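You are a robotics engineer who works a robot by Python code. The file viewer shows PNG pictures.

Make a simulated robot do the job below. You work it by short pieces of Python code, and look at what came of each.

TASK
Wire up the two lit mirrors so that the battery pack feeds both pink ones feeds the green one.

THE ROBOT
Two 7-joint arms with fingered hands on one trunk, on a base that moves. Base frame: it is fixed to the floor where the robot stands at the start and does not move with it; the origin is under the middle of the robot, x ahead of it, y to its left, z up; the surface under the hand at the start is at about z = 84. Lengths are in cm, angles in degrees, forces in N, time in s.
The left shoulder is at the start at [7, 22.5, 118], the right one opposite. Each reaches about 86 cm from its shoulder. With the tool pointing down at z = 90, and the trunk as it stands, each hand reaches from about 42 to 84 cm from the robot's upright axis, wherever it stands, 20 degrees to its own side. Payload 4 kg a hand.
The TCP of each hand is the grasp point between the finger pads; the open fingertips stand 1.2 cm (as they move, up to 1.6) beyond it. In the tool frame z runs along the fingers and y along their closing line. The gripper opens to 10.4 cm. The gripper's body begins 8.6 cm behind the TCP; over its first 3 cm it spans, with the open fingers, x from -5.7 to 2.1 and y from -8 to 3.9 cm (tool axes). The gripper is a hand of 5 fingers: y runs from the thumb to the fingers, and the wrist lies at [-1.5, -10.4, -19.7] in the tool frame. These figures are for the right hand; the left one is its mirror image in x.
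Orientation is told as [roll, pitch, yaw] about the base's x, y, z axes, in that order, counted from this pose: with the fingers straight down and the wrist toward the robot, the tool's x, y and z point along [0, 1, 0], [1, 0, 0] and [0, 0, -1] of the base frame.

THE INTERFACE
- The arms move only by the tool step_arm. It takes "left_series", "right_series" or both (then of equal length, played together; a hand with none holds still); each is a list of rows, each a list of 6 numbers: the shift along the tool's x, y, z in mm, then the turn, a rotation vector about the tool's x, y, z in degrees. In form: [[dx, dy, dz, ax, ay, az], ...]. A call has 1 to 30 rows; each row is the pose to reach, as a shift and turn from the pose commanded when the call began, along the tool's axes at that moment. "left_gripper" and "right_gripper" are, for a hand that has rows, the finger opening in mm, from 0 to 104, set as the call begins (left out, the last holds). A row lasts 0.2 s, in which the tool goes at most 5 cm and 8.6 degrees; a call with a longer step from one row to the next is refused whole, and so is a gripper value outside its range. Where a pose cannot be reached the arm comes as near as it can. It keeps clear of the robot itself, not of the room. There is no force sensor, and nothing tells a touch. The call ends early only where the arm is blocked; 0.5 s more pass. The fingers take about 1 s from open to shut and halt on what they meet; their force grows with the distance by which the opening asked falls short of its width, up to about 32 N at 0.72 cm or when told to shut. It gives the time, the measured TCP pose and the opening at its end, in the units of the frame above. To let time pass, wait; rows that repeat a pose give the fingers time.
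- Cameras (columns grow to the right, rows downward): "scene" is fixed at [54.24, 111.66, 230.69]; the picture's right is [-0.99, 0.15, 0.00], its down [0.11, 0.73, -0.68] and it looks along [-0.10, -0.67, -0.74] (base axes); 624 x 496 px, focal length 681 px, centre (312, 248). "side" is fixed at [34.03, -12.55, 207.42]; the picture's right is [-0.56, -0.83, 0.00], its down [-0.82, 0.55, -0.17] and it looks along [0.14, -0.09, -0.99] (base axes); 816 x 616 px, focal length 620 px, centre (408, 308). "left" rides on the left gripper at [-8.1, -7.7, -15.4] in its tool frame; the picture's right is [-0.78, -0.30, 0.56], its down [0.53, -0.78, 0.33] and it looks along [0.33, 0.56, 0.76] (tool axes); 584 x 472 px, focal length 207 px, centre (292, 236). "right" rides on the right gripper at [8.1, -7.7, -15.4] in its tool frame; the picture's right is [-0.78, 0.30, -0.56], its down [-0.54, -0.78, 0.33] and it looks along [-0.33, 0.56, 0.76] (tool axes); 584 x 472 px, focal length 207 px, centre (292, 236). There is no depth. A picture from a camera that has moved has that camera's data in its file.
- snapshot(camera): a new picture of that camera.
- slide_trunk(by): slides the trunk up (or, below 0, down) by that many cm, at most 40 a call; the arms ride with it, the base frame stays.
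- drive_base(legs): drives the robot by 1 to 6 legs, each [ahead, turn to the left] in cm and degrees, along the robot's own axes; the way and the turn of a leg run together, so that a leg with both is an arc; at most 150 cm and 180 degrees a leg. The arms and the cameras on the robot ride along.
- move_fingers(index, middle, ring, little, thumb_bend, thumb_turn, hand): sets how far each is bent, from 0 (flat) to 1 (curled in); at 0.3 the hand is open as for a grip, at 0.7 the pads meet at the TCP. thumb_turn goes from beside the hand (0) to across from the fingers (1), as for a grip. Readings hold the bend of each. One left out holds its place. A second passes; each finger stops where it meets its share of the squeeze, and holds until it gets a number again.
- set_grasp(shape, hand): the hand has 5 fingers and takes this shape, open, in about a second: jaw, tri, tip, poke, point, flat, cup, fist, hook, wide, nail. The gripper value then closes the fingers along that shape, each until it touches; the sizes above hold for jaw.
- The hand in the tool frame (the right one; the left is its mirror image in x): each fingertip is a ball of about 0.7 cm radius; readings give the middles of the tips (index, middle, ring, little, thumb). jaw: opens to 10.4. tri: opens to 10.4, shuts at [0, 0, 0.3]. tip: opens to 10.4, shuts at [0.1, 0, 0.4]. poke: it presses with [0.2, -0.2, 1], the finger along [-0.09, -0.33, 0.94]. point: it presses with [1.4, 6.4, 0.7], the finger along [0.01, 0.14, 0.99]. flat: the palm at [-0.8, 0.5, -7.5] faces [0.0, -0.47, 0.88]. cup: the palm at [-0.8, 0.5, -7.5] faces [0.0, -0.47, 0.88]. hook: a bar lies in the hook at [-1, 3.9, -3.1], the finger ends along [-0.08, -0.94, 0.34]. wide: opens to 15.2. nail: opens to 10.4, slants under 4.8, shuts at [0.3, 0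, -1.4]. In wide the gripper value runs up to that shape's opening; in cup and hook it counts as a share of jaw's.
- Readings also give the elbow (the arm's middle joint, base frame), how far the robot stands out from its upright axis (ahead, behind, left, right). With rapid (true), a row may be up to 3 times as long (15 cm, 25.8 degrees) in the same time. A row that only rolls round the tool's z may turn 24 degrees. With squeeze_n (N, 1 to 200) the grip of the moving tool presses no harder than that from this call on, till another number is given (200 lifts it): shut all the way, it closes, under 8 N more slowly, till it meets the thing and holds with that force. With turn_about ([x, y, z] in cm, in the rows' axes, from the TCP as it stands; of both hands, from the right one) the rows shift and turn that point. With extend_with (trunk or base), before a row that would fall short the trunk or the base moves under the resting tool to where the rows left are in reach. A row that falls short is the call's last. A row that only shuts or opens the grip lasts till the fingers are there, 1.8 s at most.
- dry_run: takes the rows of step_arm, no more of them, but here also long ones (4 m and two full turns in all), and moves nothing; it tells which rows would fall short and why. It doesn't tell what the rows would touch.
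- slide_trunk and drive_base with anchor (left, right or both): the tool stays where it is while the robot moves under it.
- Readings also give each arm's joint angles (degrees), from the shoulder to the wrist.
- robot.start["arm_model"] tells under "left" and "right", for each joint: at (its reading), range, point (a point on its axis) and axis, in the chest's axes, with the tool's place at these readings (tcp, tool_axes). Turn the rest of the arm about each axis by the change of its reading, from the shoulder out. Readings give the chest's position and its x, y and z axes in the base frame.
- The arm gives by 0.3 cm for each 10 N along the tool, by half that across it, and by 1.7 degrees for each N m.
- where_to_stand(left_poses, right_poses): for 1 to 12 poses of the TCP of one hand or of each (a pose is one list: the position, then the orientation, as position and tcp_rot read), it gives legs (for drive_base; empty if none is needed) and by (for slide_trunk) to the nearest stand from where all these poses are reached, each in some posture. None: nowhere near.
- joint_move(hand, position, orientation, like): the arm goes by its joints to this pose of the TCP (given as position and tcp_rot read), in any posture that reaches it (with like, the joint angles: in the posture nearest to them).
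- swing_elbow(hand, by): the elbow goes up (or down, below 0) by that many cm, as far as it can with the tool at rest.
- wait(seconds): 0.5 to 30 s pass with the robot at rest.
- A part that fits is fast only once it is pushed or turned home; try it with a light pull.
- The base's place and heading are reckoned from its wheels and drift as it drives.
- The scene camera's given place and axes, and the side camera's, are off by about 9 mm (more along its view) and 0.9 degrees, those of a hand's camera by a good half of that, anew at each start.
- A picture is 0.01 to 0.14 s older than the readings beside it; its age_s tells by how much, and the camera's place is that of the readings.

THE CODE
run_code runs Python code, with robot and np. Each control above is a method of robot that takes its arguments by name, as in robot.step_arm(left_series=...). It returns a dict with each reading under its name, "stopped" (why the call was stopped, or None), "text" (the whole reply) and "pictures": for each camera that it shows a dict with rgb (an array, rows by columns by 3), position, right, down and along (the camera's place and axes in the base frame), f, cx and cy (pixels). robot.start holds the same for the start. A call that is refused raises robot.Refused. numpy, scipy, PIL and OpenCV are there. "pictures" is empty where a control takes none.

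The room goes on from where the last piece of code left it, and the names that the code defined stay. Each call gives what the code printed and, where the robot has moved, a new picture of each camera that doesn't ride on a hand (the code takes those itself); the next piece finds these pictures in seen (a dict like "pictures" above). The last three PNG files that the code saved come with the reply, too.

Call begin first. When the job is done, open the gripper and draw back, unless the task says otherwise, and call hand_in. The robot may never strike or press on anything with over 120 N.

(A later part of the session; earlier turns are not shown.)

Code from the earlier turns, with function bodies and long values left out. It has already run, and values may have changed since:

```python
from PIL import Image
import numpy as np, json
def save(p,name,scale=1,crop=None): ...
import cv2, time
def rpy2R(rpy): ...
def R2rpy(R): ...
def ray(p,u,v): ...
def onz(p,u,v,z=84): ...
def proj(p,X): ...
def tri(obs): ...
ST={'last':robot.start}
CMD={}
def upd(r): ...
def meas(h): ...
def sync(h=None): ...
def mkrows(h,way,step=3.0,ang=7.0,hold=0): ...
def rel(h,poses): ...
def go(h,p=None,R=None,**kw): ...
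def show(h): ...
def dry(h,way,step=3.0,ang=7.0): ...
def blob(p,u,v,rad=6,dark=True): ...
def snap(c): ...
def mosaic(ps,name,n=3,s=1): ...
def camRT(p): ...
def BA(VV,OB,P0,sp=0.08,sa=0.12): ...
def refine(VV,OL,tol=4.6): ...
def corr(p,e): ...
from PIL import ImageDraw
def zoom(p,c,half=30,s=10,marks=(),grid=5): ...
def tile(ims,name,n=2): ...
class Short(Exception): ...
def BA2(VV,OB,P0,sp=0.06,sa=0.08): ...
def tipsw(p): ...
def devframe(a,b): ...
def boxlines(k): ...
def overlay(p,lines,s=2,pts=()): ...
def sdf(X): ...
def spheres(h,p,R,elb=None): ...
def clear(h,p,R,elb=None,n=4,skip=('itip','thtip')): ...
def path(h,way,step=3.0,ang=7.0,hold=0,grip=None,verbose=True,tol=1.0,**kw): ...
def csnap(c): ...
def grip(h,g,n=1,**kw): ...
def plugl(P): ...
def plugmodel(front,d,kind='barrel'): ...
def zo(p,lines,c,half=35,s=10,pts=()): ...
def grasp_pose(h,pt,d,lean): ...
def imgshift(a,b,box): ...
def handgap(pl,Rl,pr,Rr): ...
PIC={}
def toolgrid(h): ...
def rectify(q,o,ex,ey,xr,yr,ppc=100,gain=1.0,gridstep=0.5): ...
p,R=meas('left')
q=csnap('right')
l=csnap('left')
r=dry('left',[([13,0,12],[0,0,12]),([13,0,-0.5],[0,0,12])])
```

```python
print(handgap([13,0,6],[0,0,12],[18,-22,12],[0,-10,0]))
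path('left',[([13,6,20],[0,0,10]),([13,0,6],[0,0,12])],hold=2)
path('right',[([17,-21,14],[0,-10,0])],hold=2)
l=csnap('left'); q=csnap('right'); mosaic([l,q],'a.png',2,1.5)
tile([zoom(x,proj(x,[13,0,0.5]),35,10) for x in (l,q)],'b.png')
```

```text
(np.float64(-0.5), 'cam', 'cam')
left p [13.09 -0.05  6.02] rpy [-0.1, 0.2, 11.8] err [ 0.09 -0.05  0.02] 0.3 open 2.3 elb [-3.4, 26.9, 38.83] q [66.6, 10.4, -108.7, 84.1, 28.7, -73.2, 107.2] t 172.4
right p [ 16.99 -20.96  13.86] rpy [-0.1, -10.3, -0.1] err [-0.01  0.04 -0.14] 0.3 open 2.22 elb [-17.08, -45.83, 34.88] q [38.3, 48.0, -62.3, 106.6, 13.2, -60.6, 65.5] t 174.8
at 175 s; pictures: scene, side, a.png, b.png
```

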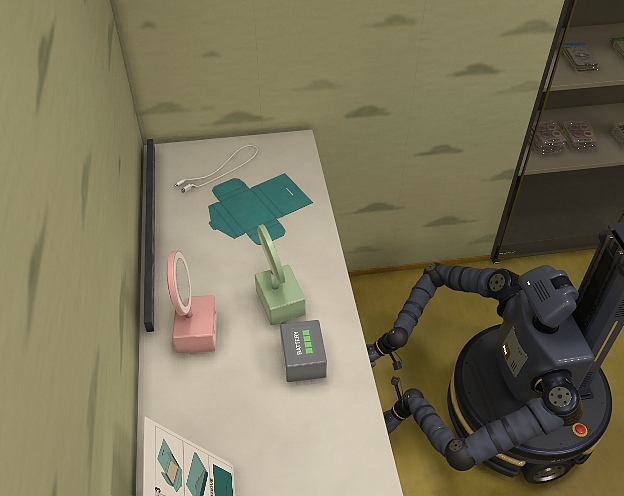

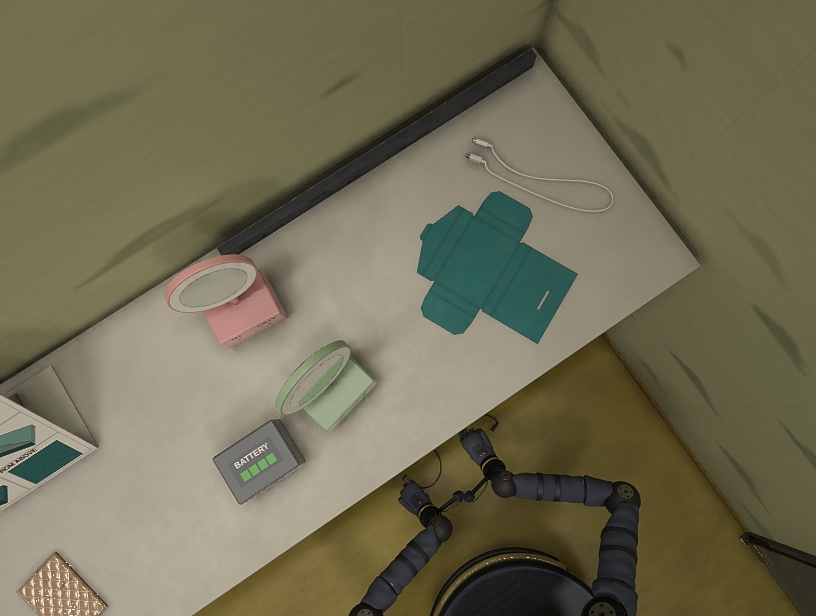

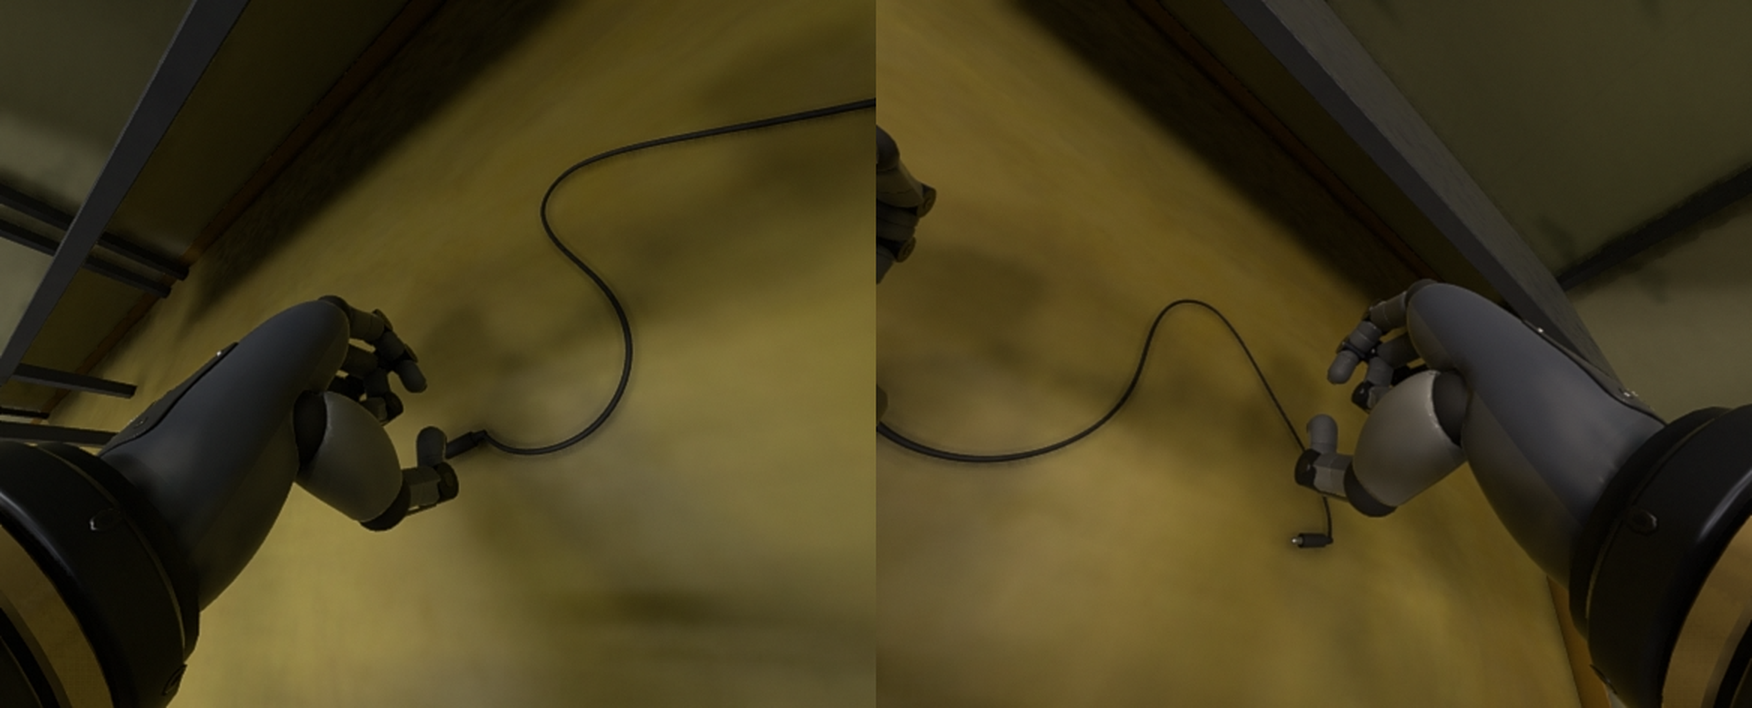

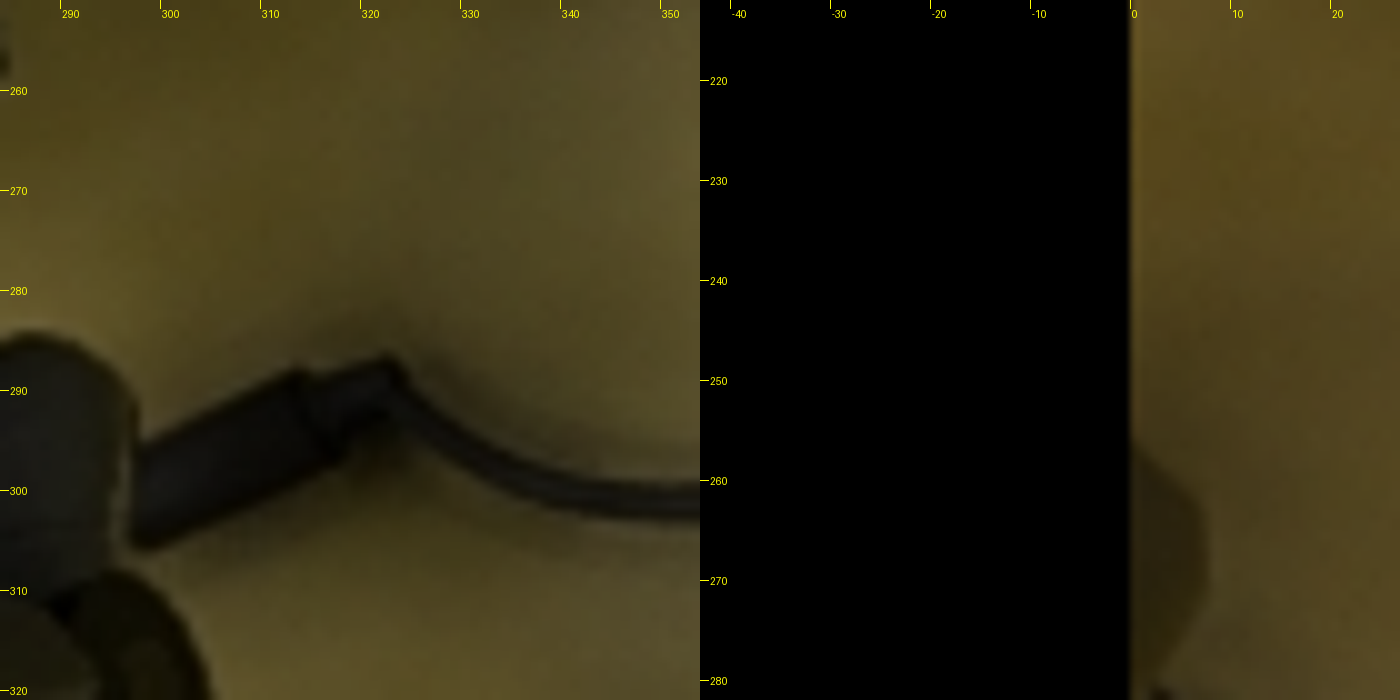

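```python
print(handgap(*meas('left'),*meas('right')))
go('right',[17,-31,18],[0,-10,15])
OTHER={'left':'right','right':'left'}
def check(h,way,margin=0.8,hm=1.5,ignore=()):
    way=[(p,rpy2R(R) if R is not None and np.shape(R)==(3,) else R) for p,R in way]
    worst=(99,);wh=(99,)
    for p,R in mkrows(h,way,1.5,5):
        if p[2]>72:
            c=[x for x in clear(h,p,R,n=12) if x[1] not in ignore][0]
            if c[0]<worst[0]: worst=c
        o=CMD[OTHER[h]]; g_=handgap(p,R,*o) if h=='left' else handgap(*o,p,R)
        if g_[0]<wh[0]: wh=g_
    return worst,wh,(worst[0]>=margin and wh[0]>=hm)
def sp(h,way,margin=0.8,hm=1.5,ignore=(),**kw):
    w,wh,ok=check(h,way,margin,hm,ignore)
    if not ok: print('NOT SAFE',w,wh); raise Short('unsafe')
    return path(h,way,**kw)
def sg(h,p,R=None,**kw): return sp(h,[(p,R)],**kw)
sg('left',[13,5,4],[0,0,12],hold=2); la=csnap('left')
sg('left',[8,2,5],[0,0,40],hold=2); lb=csnap('left')
def zoom(p,c,half=30,s=10,marks=(),gain=1.0):
    u0,v0=int(round(c[0]-half)),int(round(c[1]-half)); a=p['rgb']
    if gain!=1: a=(255*(a/255.)**(1/gain)).astype(np.uint8)
    im=Image.fromarray(a).crop((u0,v0,u0+2*half,v0+2*half)).resize((2*half*s,2*half*s),Image.BICUBIC)
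    d=ImageDraw.Draw(im)
    for k in range(2*half):
        if (u0+k)%10==0: d.line([(k*s,0),(k*s,8)],fill=(255,255,0)); d.text((k*s+2,8),str(u0+k),fill=(255,255,0))
        if (v0+k)%10==0: d.line([(0,k*s),(8,k*s)],fill=(255,255,0)); d.text((10,k*s-5),str(v0+k),fill=(255,255,0))
    for m in marks:
        m=np.atleast_2d(m); xy=[((a-u0)*s,(b-v0)*s) for a,b in m]
        if len(xy)==1: x,y=xy[0]; d.line([(x-5,y),(x+5,y)],fill=(255,0,0)); d.line([(x,y-5),(x,y+5)],fill=(255,0,0))
        else: d.line(xy,fill=(0,255,255))
    return im
def zo(p,lines,c,half=35,s=10,pts=(),gain=1.0):
    return zoom(p,proj(p,c),half,s,marks=[proj(p,l) for l in lines]+[proj(p,X) for X in pts],gain=gain)
c=onz(l,307,297,0.55); print(c)
tile([zo(x,[],c,gain=1.6) for x in (la,lb)],'a.png')
```

```text
(np.float64(0.5), 'cam', 'cam')
right p [ 17.05 -31.21  18.11] rpy [-0.6, -10.1, 14.7] err [ 0.05 -0.21  0.11] 0.7 open 2.22 elb [-21.43, -52.29, 42.73] q [44.0, 67.3, -63.7, 104.4, 41.9, -36.1, 37.8] t 175.9
left p [13.    4.76  3.92] rpy [-0.1, 0.1, 11.8] err [ 0.   -0.24 -0.08] 0.2 open 2.3 elb [-4.1, 30.34, 38.88] q [65.8, 16.9, -110.8, 86.6, 25.7, -69.0, 107.9] t 177.2
left p [8.   1.76 4.83] rpy [-0.2, 0.0, 40.3] err [ 0.   -0.24 -0.17] 0.4 open 2.3 elb [-5.04, 25.27, 35.14] q [59.1, 7.6, -103.5, 85.0, 29.8, -94.7, 129.1] t 178.5
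[12.19  1.65  0.55]
at 179 s; pictures: scene, side, a.png
```

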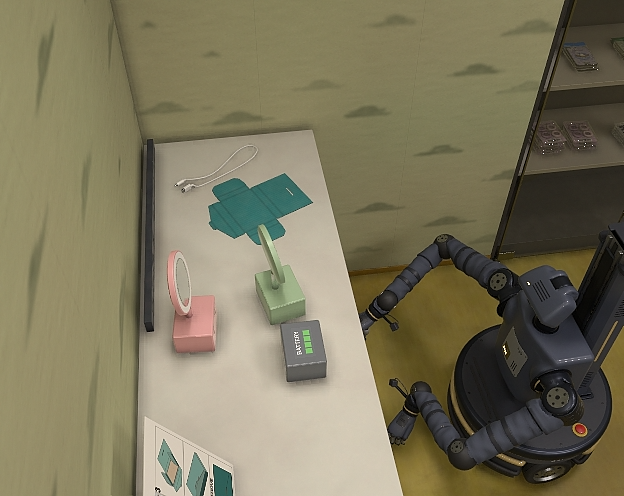

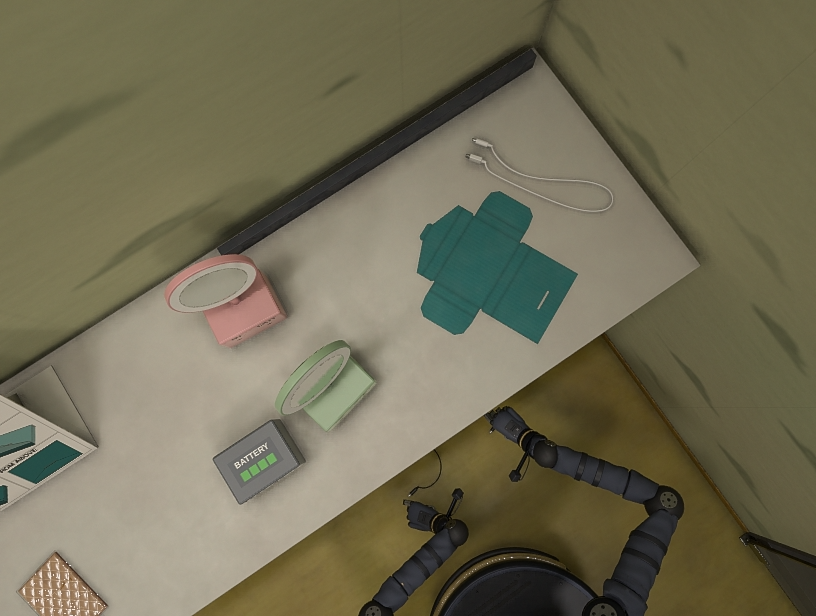

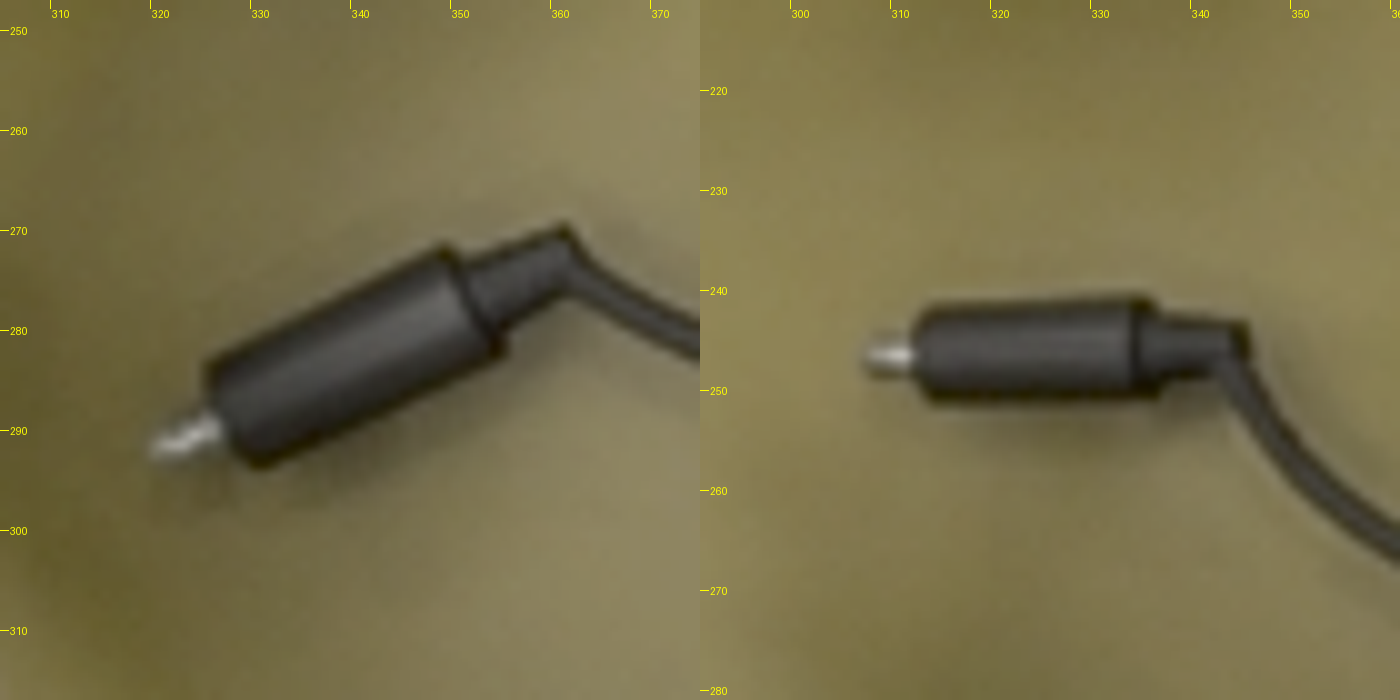

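```python
fa=[(328.3,288.2),(352.5,276.7),(361.8,272.3)];fb=[(314,246.3),(336,245.7),(345,245.4)]
print([tri([(la,*x),(lb,*y)]) for x,y in zip(fa,fb)]); print(tri([(la,*fa[1]),(lb,*fb[1]),(l,316,292.3)]))
A=np.array([onz(la,*f,0.55) for f in fa]);B=np.array([onz(lb,*f,0.55) for f in fb]);print(A,B)
M=(A+B)/2; d=M[0]-M[2]; d/=np.linalg.norm(d); front=(M[0]+M[1]+2.5*d+M[2]+3.5*d)/3
print(front,np.degrees(np.arctan2(d[1],d[0])))
PINCH={'right':np.array([0.3,-0.05,-0.75]),'left':np.array([-0.3,-0.05,-0.75])}  # nail underside
g=front-1.45*d; g[2]=0
p,R=grasp_pose('left',g,d,0); print(p,R2rpy(R))
sg('left',p+[0,0,3],R)
sg('left',p+[0,0,0.6],R,step=0.8,hold=2); pc=csnap('left')
zo(pc,plugmodel(front,d),g,pts=tipsw(pc)[[0,4]],gain=1.6).save('a.png'); print(tipsw(pc)[[0,4]])
```

```text
[(array([11.73,  2.49,  1.5 ]), [array([-0.1, -0.1]), array([-0. ,  0.1])]), (array([12.22,  0.16,  1.13]), [array([-0.1, -0.1]), array([-0. ,  0.1])]), (array([12.45, -0.66,  0.85]), [array([-0.1, -0.2]), array([-0. ,  0.2])])]
(array([12.25,  0.18,  1.09]), [array([-0.2, -0.3]), array([ 0.1, -0.1]), array([0.1, 0.4])])
[[11.95  2.88  0.55]
 [12.36  0.32  0.55]
 [12.51 -0.6   0.55]] [[11.96  3.09  0.55]
 [12.38  0.46  0.55]
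 [12.54 -0.52  0.55]]
[11.97  2.91  0.55] 99.12607109071311
[12.2   1.79 -0.75] [0.   0.   9.13]
left p [12.33  1.61  2.25] rpy [0.1, -0.3, 9.0] err [ 0.13 -0.18  0.  ] 0.3 open 2.3 elb [-4.39, 27.72, 37.45] q [63.8, 12.0, -111.9, 82.4, 24.1, -67.9, 108.0] t 180.0
left p [12.15  1.61 -0.16] rpy [0.0, -0.2, 9.3] err [-0.05 -0.18 -0.01] 0.3 open 2.3 elb [-4.95, 27.05, 35.96] q [60.9, 10.7, -112.2, 78.0, 22.2, -65.4, 108.4] t 181.0
[[14.01  1.68  1.28]
 [10.27  1.12  1.35]]
at 181 s; pictures: scene, side, a.png
```

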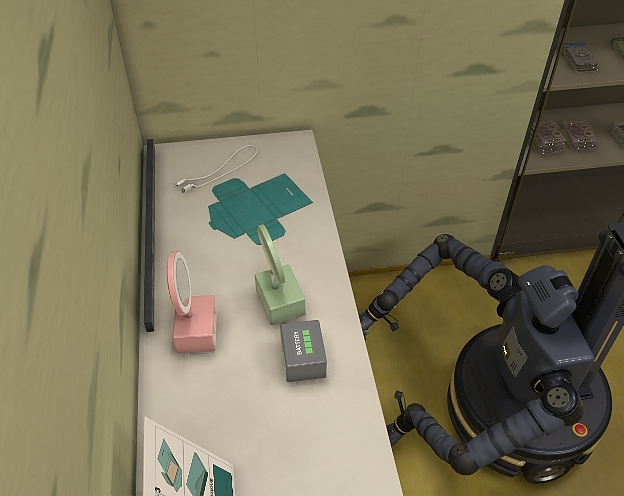

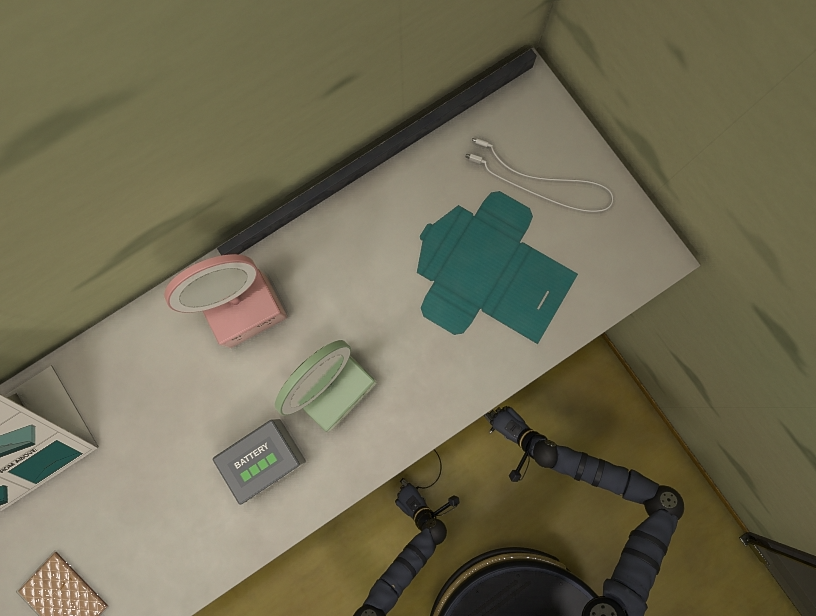

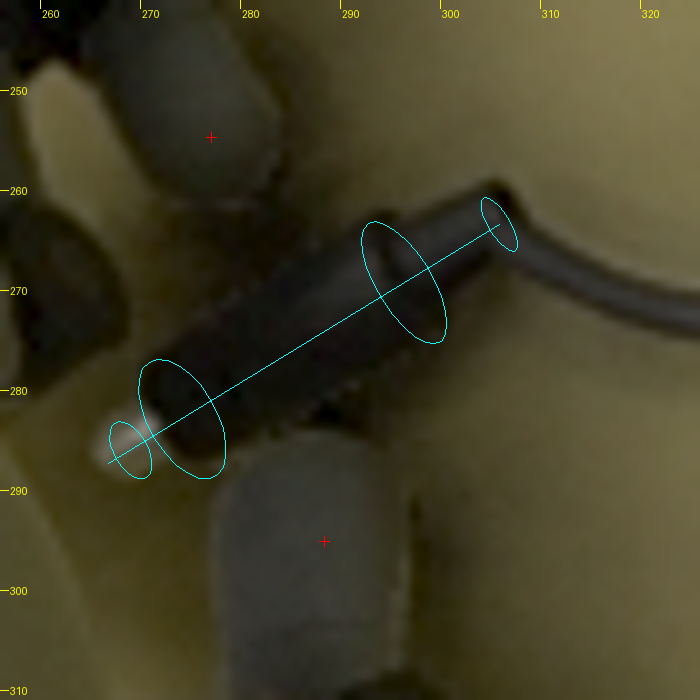

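```python
def feel(h,n,dz=0.15):
    prev=csnap(h); z0=None
    for i in range(n):
        go(h,CMD[h][0]+[0,0,-dz],hold=1,verbose=False); q=csnap(h)
        bx=((268,240,286,260),(278,288,298,310)) if h=='left' else ((298,236,316,256),(286,280,308,302))
        print(CMD[h][0][2].round(2),meas(h)[0],'dz',(meas(h)[0]-CMD[h][0])[2].round(2),q['tips'][0],q['tips'][4],'idx',imgshift(prev,q,bx[0]),'th',imgshift(prev,q,bx[1])); prev=q
    return q
go('left',CMD['left'][0]+[0.05,0.1,0],verbose=False)
q=feel('left',4)
zo(q,plugmodel(front,d),g,pts=tipsw(q)[[0,4]],gain=1.6).save('a.png')
```

```text
-0.3 [12.18  1.82 -0.45] dz -0.15 [-0.23, 1.85, -1.43] [-0.18, -1.93, -1.52] idx [-0.08 -0.19] th [-0.26  0.19]
-0.45 [12.33  1.85 -0.5 ] dz -0.05 [-0.23, 1.85, -1.43] [-0.18, -1.93, -1.52] idx [-0.01  0.1 ] th [-0.41  0.02]
-0.6 [12.21  1.67 -0.67] dz -0.07 [-0.23, 1.85, -1.43] [-0.18, -1.93, -1.52] idx [-0.13  0.12] th [-0.11  0.05]
-0.75 [12.35  1.84 -0.69] dz 0.06 [-0.24, 1.77, -1.35] [-0.18, -1.93, -1.52] idx [-0.37 -0.12] th [-0.12  0.23]
at 184 s; pictures: scene, side, a.png
```

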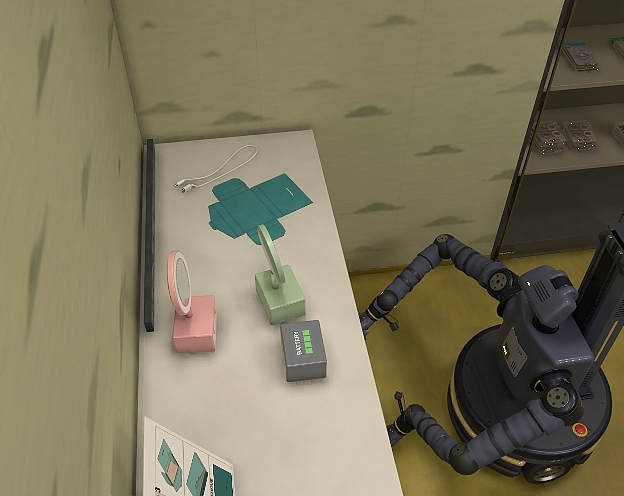

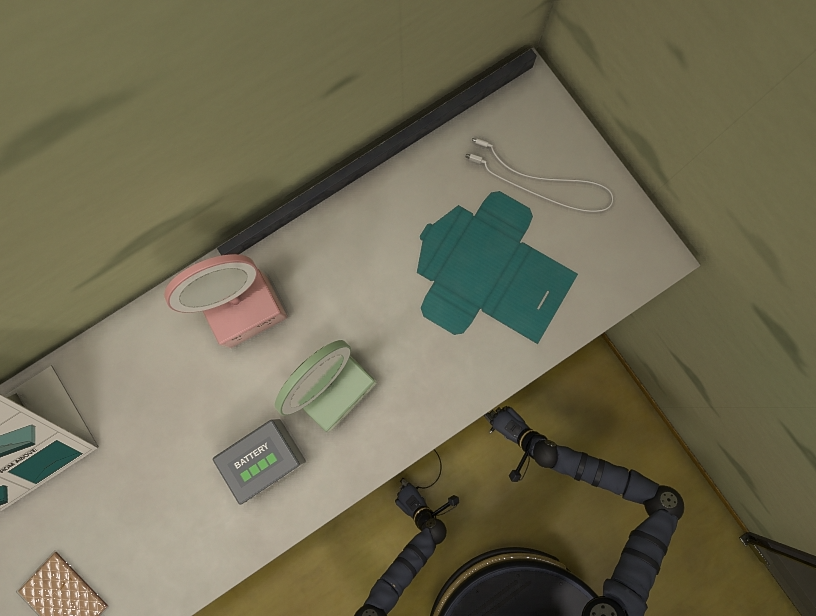

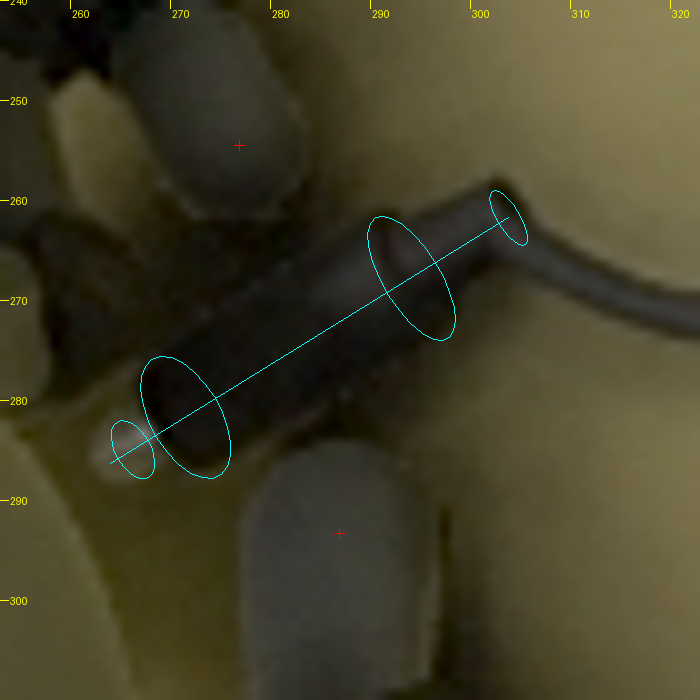

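```python
go('left',CMD['left'][0]+[0,0,-0.08],hold=1)
grip('left',0,squeeze_n=5); ims=[zoom(csnap('left'),(285,272),30,7,gain=1.6)]
grip('left',0,n=2); ims.append(zoom(csnap('left'),(285,272),30,7,gain=1.6))
go('left',CMD['left'][0]+[0,0,3.2],step=0.8,hold=2)
for i in range(4):
    q=csnap('left'); print(ST['last']['left_opening'],q['tips'][0],q['tips'][4]); ims.append(zoom(q,(285,272),30,7,gain=1.6)); upd(robot.wait(seconds=4))
tile(ims,'a.png',3)
```

```text
left p [12.52  1.8  -0.71] rpy [0.0, -0.4, 9.2] err [ 0.27 -0.09  0.12] 0.4 open 2.22 elb [-5.31, 26.91, 35.41] q [60.3, 10.5, -112.2, 76.8, 21.6, -64.8, 108.4] t 184.3
0 open 1.26 idx [-0.34, 1.21, -1.37] th [-0.15, -1.39, -1.5] mid [0.89, -0.41, -4.68] [0.74, 0.93, 0.95, 0.96, 0.5, 1.0]
0 open 0.89 idx [-0.42, 0.97, -1.38] th [-0.42, -1.29, -1.55] mid [0.89, -0.35, -5.33] [0.75, 0.97, 0.99, 1.0, 0.5, 1.0]
left p [12.27  1.84  2.46] rpy [0.0, -0.4, 9.2] err [ 0.02 -0.05  0.09] 0.4 open 0.71 elb [-4.45, 28.0, 37.33] q [63.5, 12.3, -111.4, 82.7, 23.8, -68.2, 107.7] t 187.2
0.71 [-0.35, 1.02, -1.39] [-0.42, -1.29, -1.55]
0.79 [-0.4, 0.92, -1.45] [-0.24, -1.26, -1.48]
0.75 [-0.39, 0.95, -1.38] [-0.24, -1.26, -1.48]
0.76 [-0.39, 0.95, -1.38] [-0.34, -1.29, -1.5]
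at 203 s; pictures: scene, side, a.png
```

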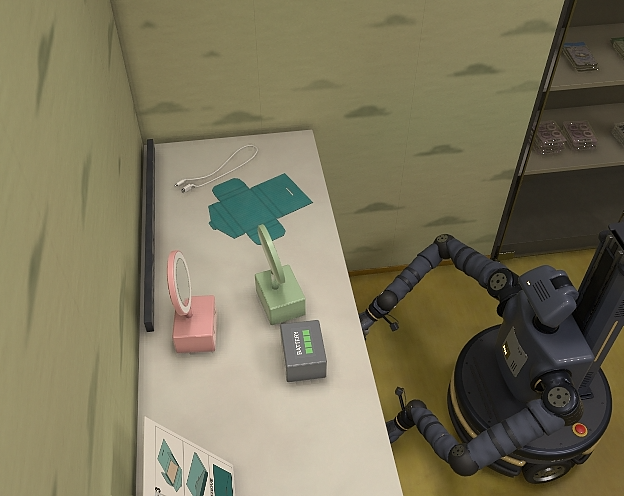

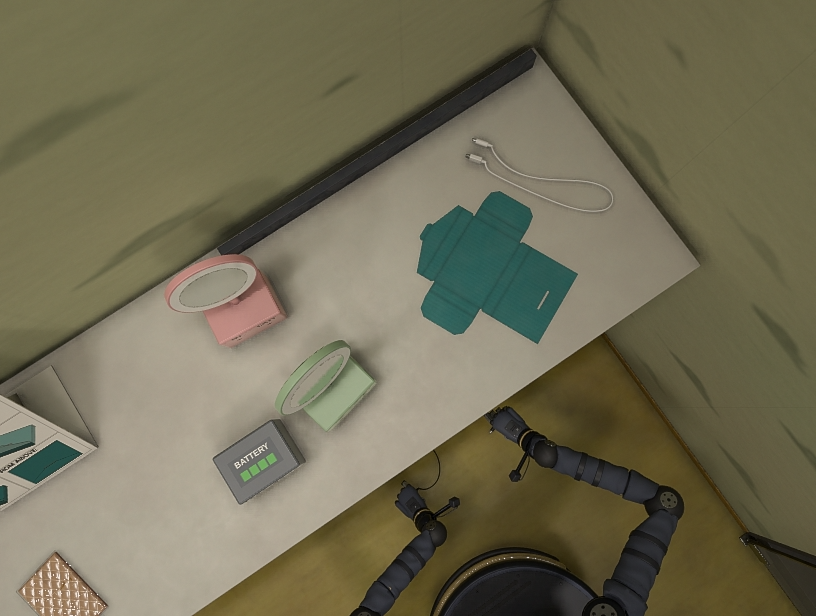

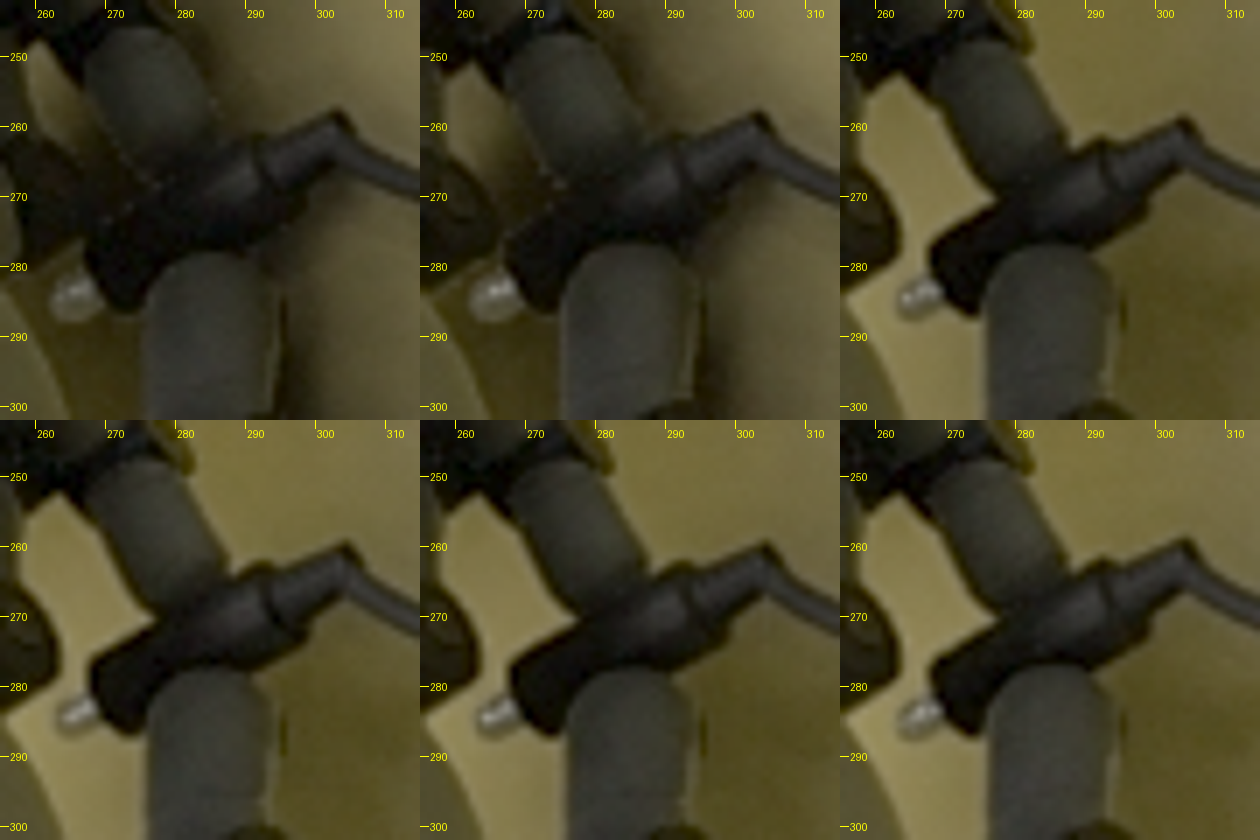

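```python
ims=[]
def look(h='left',tag=''):
    q=csnap(h); print(tag,ST['last'][h+'_opening'],q['tips'][0],q['tips'][4],ST['last'][h+'_bend']); ims.append(zoom(q,(285,272) if h=='left' else (299,266),30,7,gain=1.6)); return q
p0=CMD['left'][0].copy()
path('left',[(p0+[-2,8,2],None),(p0+[-2,8,2],[0,0,-30]),(p0+[0,4,2],[0,0,9])],step=1.5,ang=5,hold=1); look(tag='moved')
for sq in (9,14):
    grip('left',0,n=4,squeeze_n=sq); look(tag=sq); upd(robot.wait(seconds=3)); look(tag=sq)
grip('left',0,n=4,squeeze_n=8); look(tag=8)
tile(ims,'a.png',3)
```

```text
left p [12.26  5.69  4.32] rpy [0.2, -0.1, 9.2] err [ 0.01 -0.2  -0.05] 0.3 open 0.73 elb [-4.64, 31.88, 39.48] q [66.9, 19.2, -112.5, 90.0, 24.5, -67.9, 107.6] t 208.1
moved 0.73 [-0.43, 0.94, -1.37] [-0.15, -1.28, -1.67] [0.75, 1.0, 1.0, 1.0, 0.5, 1.0]
0 open 0.58 idx [-0.34, 0.88, -1.35] th [-0.18, -1.16, -1.6] mid [0.92, -0.12, -5.85] [0.75, 1.0, 1.0, 1.0, 0.5, 1.0]
9 0.58 [-0.34, 0.88, -1.35] [-0.18, -1.16, -1.6] [0.75, 1.0, 1.0, 1.0, 0.5, 1.0]
9 0.57 [-0.34, 0.88, -1.35] [-0.24, -1.22, -1.48] [0.75, 1.0, 1.0, 1.0, 0.5, 1.0]
0 open 0.57 idx [-0.41, 0.91, -1.35] th [-0.24, -1.22, -1.48] mid [0.89, -0.2, -5.92] [0.75, 1.0, 1.0, 1.0, 0.5, 1.0]
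14 0.57 [-0.41, 0.91, -1.35] [-0.24, -1.22, -1.48] [0.75, 1.0, 1.0, 1.0, 0.5, 1.0]
14 0.57 [-0.41, 0.91, -1.35] [-0.24, -1.22, -1.48] [0.75, 1.0, 1.0, 1.0, 0.5, 1.0]
0 open 0.57 idx [-0.36, 0.9, -1.42] th [-0.32, -1.29, -1.55] mid [0.89, -0.2, -5.92] [0.75, 1.0, 1.0, 1.0, 0.5, 1.0]
8 0.57 [-0.36, 0.9, -1.42] [-0.32, -1.29, -1.55] [0.75, 1.0, 1.0, 1.0, 0.5, 1.0]
at 217 s; pictures: scene, side, a.png
```

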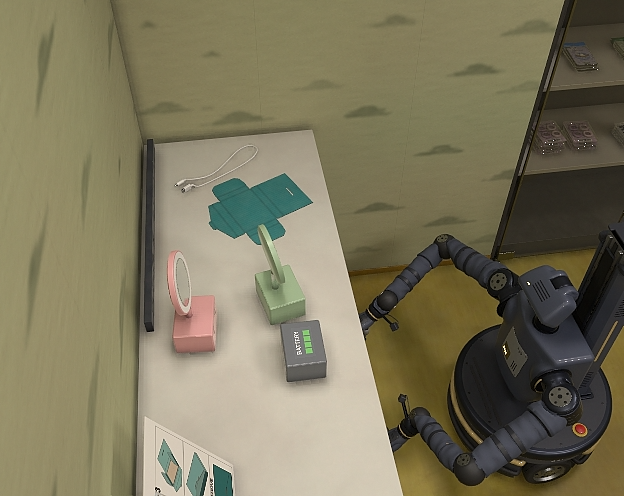

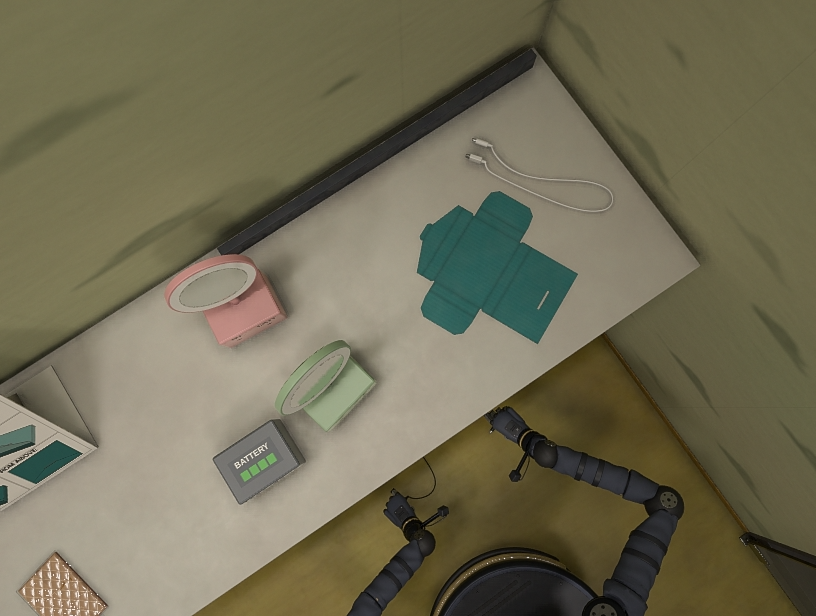

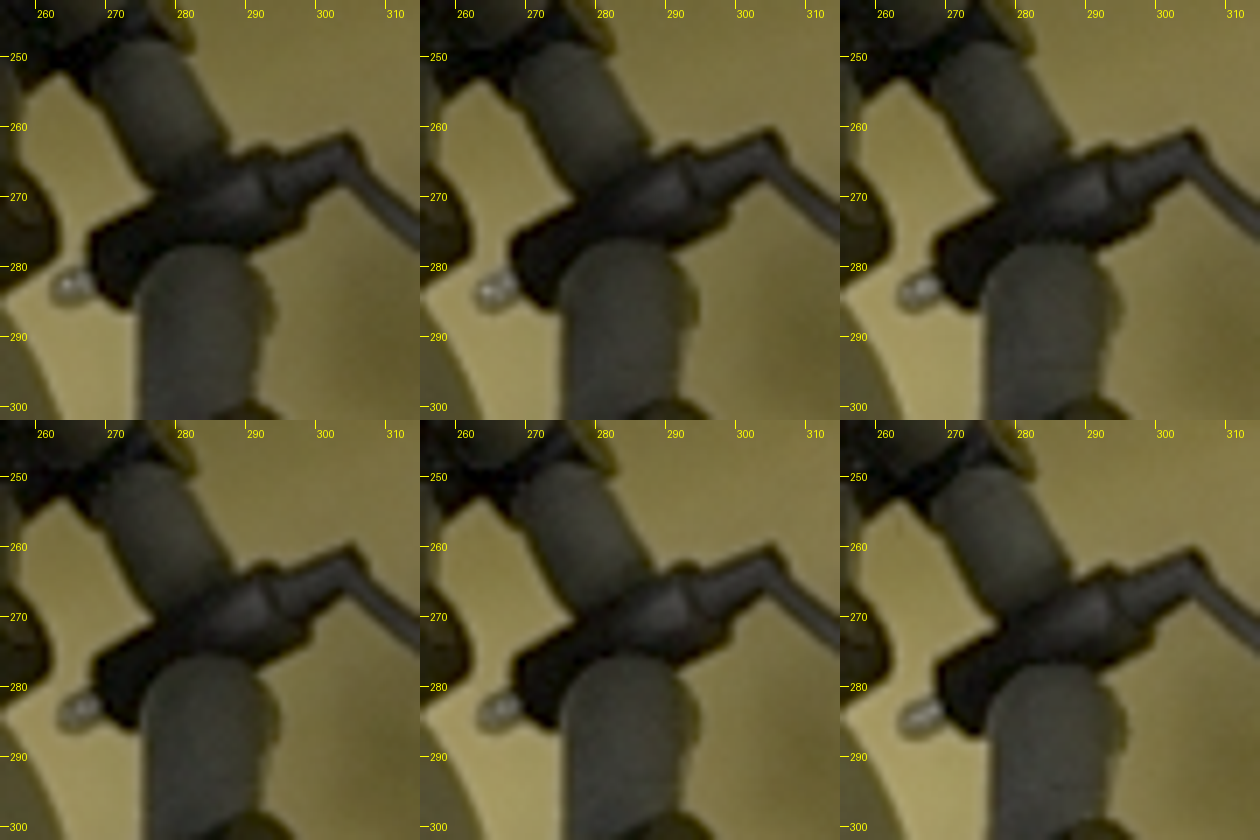

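```python
ims=[]
sg('right',[8,-30,36],[0,-15,20])
sg('left',[10,8,20],[0,0,0],step=1.5); look()
sg('left',[10,10,38],[0,0,-10],step=1.5,hold=2); look()
tile(ims,'a.png',3); save(csnap('right'),'b.png',2)
```

```text
right p [  7.94 -29.96  35.87] rpy [-0.2, -15.1, 20.1] err [-0.06  0.04 -0.13] 0.2 open 2.22 elb [-30.37, -55.87, 52.72] q [52.3, 90.5, -53.0, 131.3, 63.8, -42.4, 33.4] t 218.8
left p [10.01  7.98 20.02] rpy [0.1, -0.2, 0.0] err [ 0.01 -0.02  0.02] 0.2 open 0.56 elb [-4.75, 38.59, 49.27] q [84.6, 32.3, -108.2, 115.9, 37.3, -74.0, 96.9] t 221.5
 0.56 [-0.36, 0.87, -1.42] [-0.32, -1.29, -1.55] [0.75, 1.0, 1.0, 1.0, 0.5, 1.0]
left p [10.13 10.03 37.96] rpy [0.2, -0.3, -9.7] err [ 0.13  0.03 -0.04] 0.5 open 0.52 elb [-8.36, 43.02, 58.68] q [104.7, 41.5, -96.5, 121.4, 65.5, -74.9, 74.1] t 224.7
 0.52 [-0.46, 0.85, -1.44] [-0.32, -1.29, -1.55] [0.75, 1.0, 1.0, 1.0, 0.5, 1.0]
at 225 s; pictures: scene, side, a.png, b.png
```

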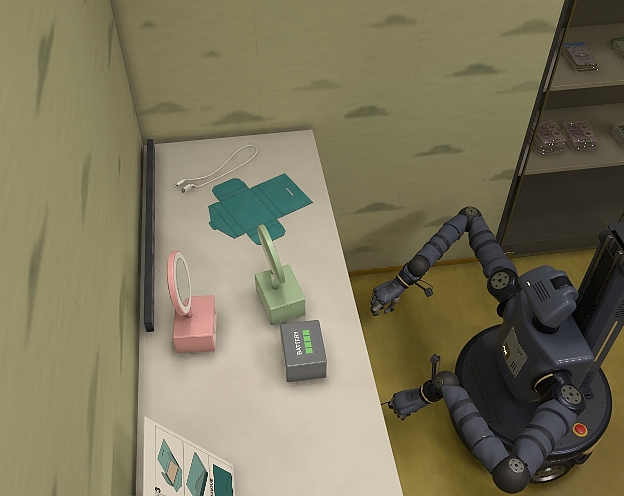

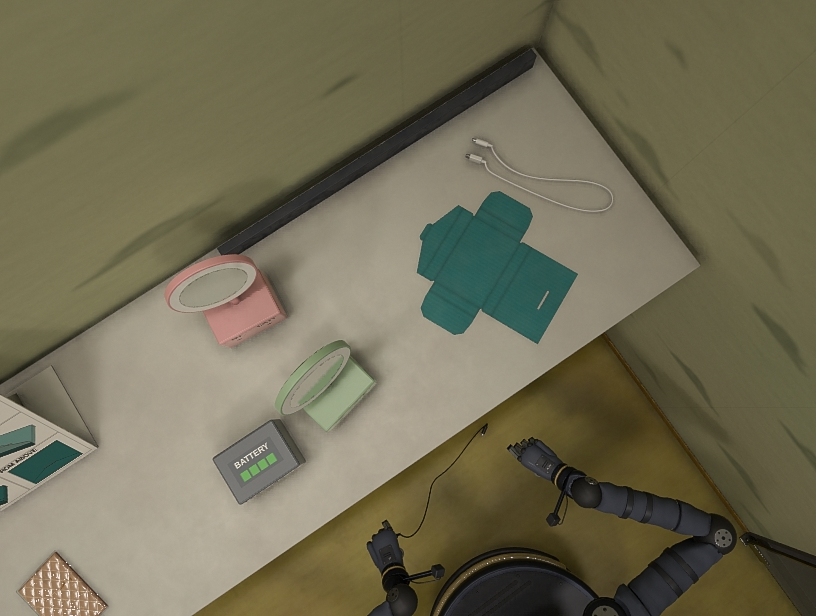

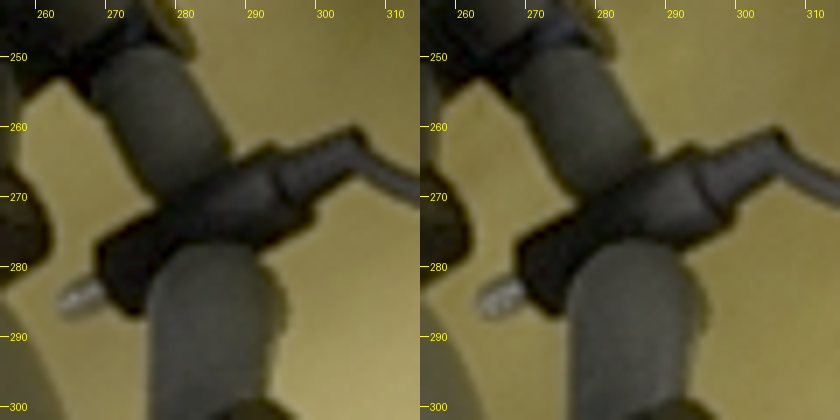

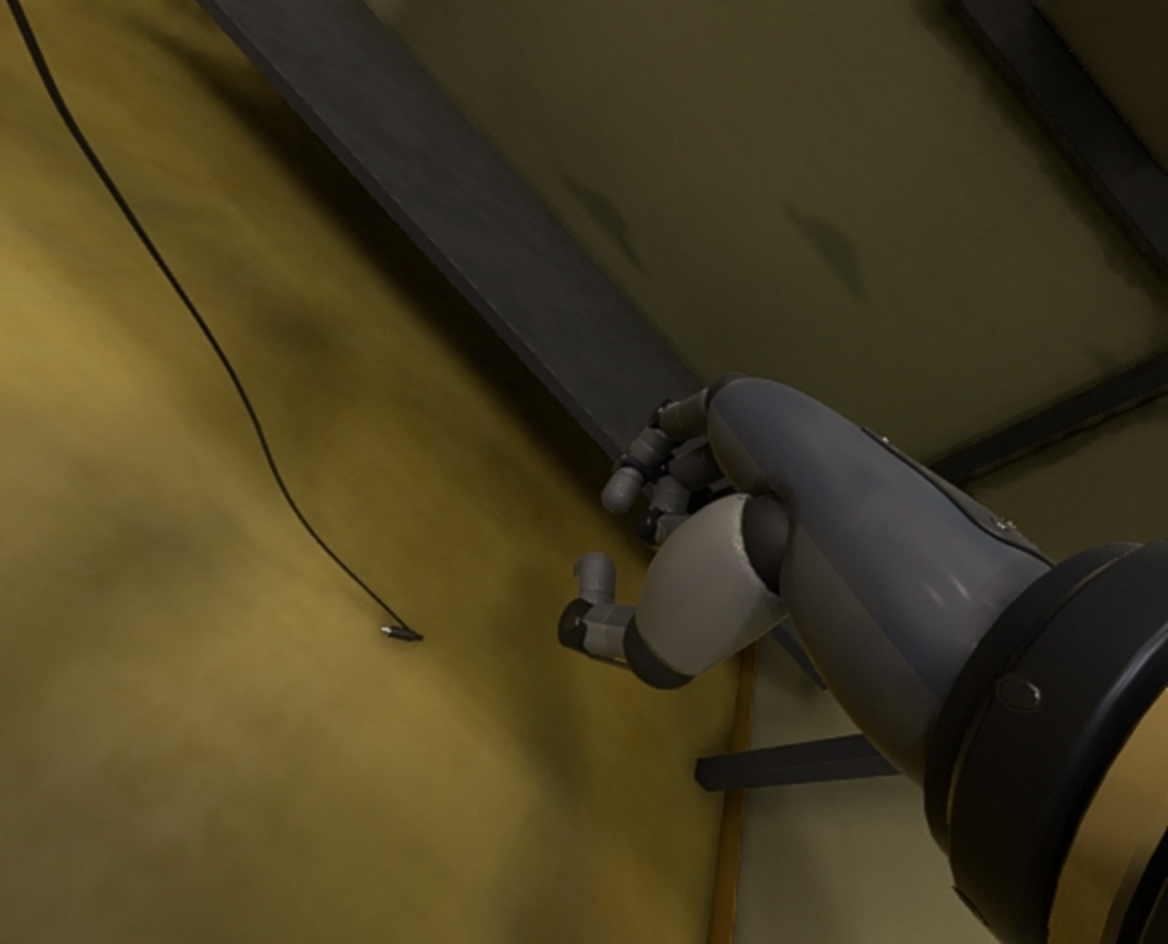

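```python
ims=[]
grip('left',0,n=1,squeeze_n=6)
for by in (20,20,30,21):
    r=upd(robot.slide_trunk(by=by)); sync(); look(tag=by)
    if r['left_opening']<0.3: break
show('left'); show('right'); print(r['trunk travel left (down, up)'])
tile(ims,'a.png',4); save(csnap('right'),'b.png',2)
```

```text
0 open 0.56 idx [-0.46, 0.85, -1.44] th [-0.18, -1.29, -1.5] mid [0.89, -0.2, -5.92] [0.75, 1.0, 1.0, 1.0, 0.5, 1.0]
20 0.54 [-0.35, 0.84, -1.25] [-0.36, -1.27, -1.47] [0.75, 1.0, 1.0, 1.0, 0.5, 1.0]
20 0.55 [-0.35, 0.84, -1.25] [-0.36, -1.27, -1.47] [0.75, 1.0, 1.0, 1.0, 0.5, 1.0]
30 0.55 [-0.35, 0.84, -1.25] [-0.36, -1.27, -1.47] [0.75, 1.0, 1.0, 1.0, 0.5, 1.0]
21 0.55 [-0.35, 0.84, -1.25] [-0.36, -1.27, -1.47] [0.75, 1.0, 1.0, 1.0, 0.5, 1.0]
left p [ 10.24   9.83 128.78] rpy [0.2, -0.1, -9.7] err [0. 0. 0.] 0.0 open 0.55 elb [-8.2, 43.0, 149.52] q [105.3, 41.4, -96.5, 121.2, 66.2, -74.9, 73.9] t 241.3
right p [  8.07 -30.03 126.84] rpy [-0.1, -15.0, 20.1] err [0. 0. 0.] 0.0 open 2.22 elb [-30.13, -55.84, 143.22] q [35.0, 90.6, -34.8, 131.1, 65.2, -42.9, 32.8] t 241.3
[-92.7, 1.3]
at 243 s; pictures: scene, side, a.png, b.png
```

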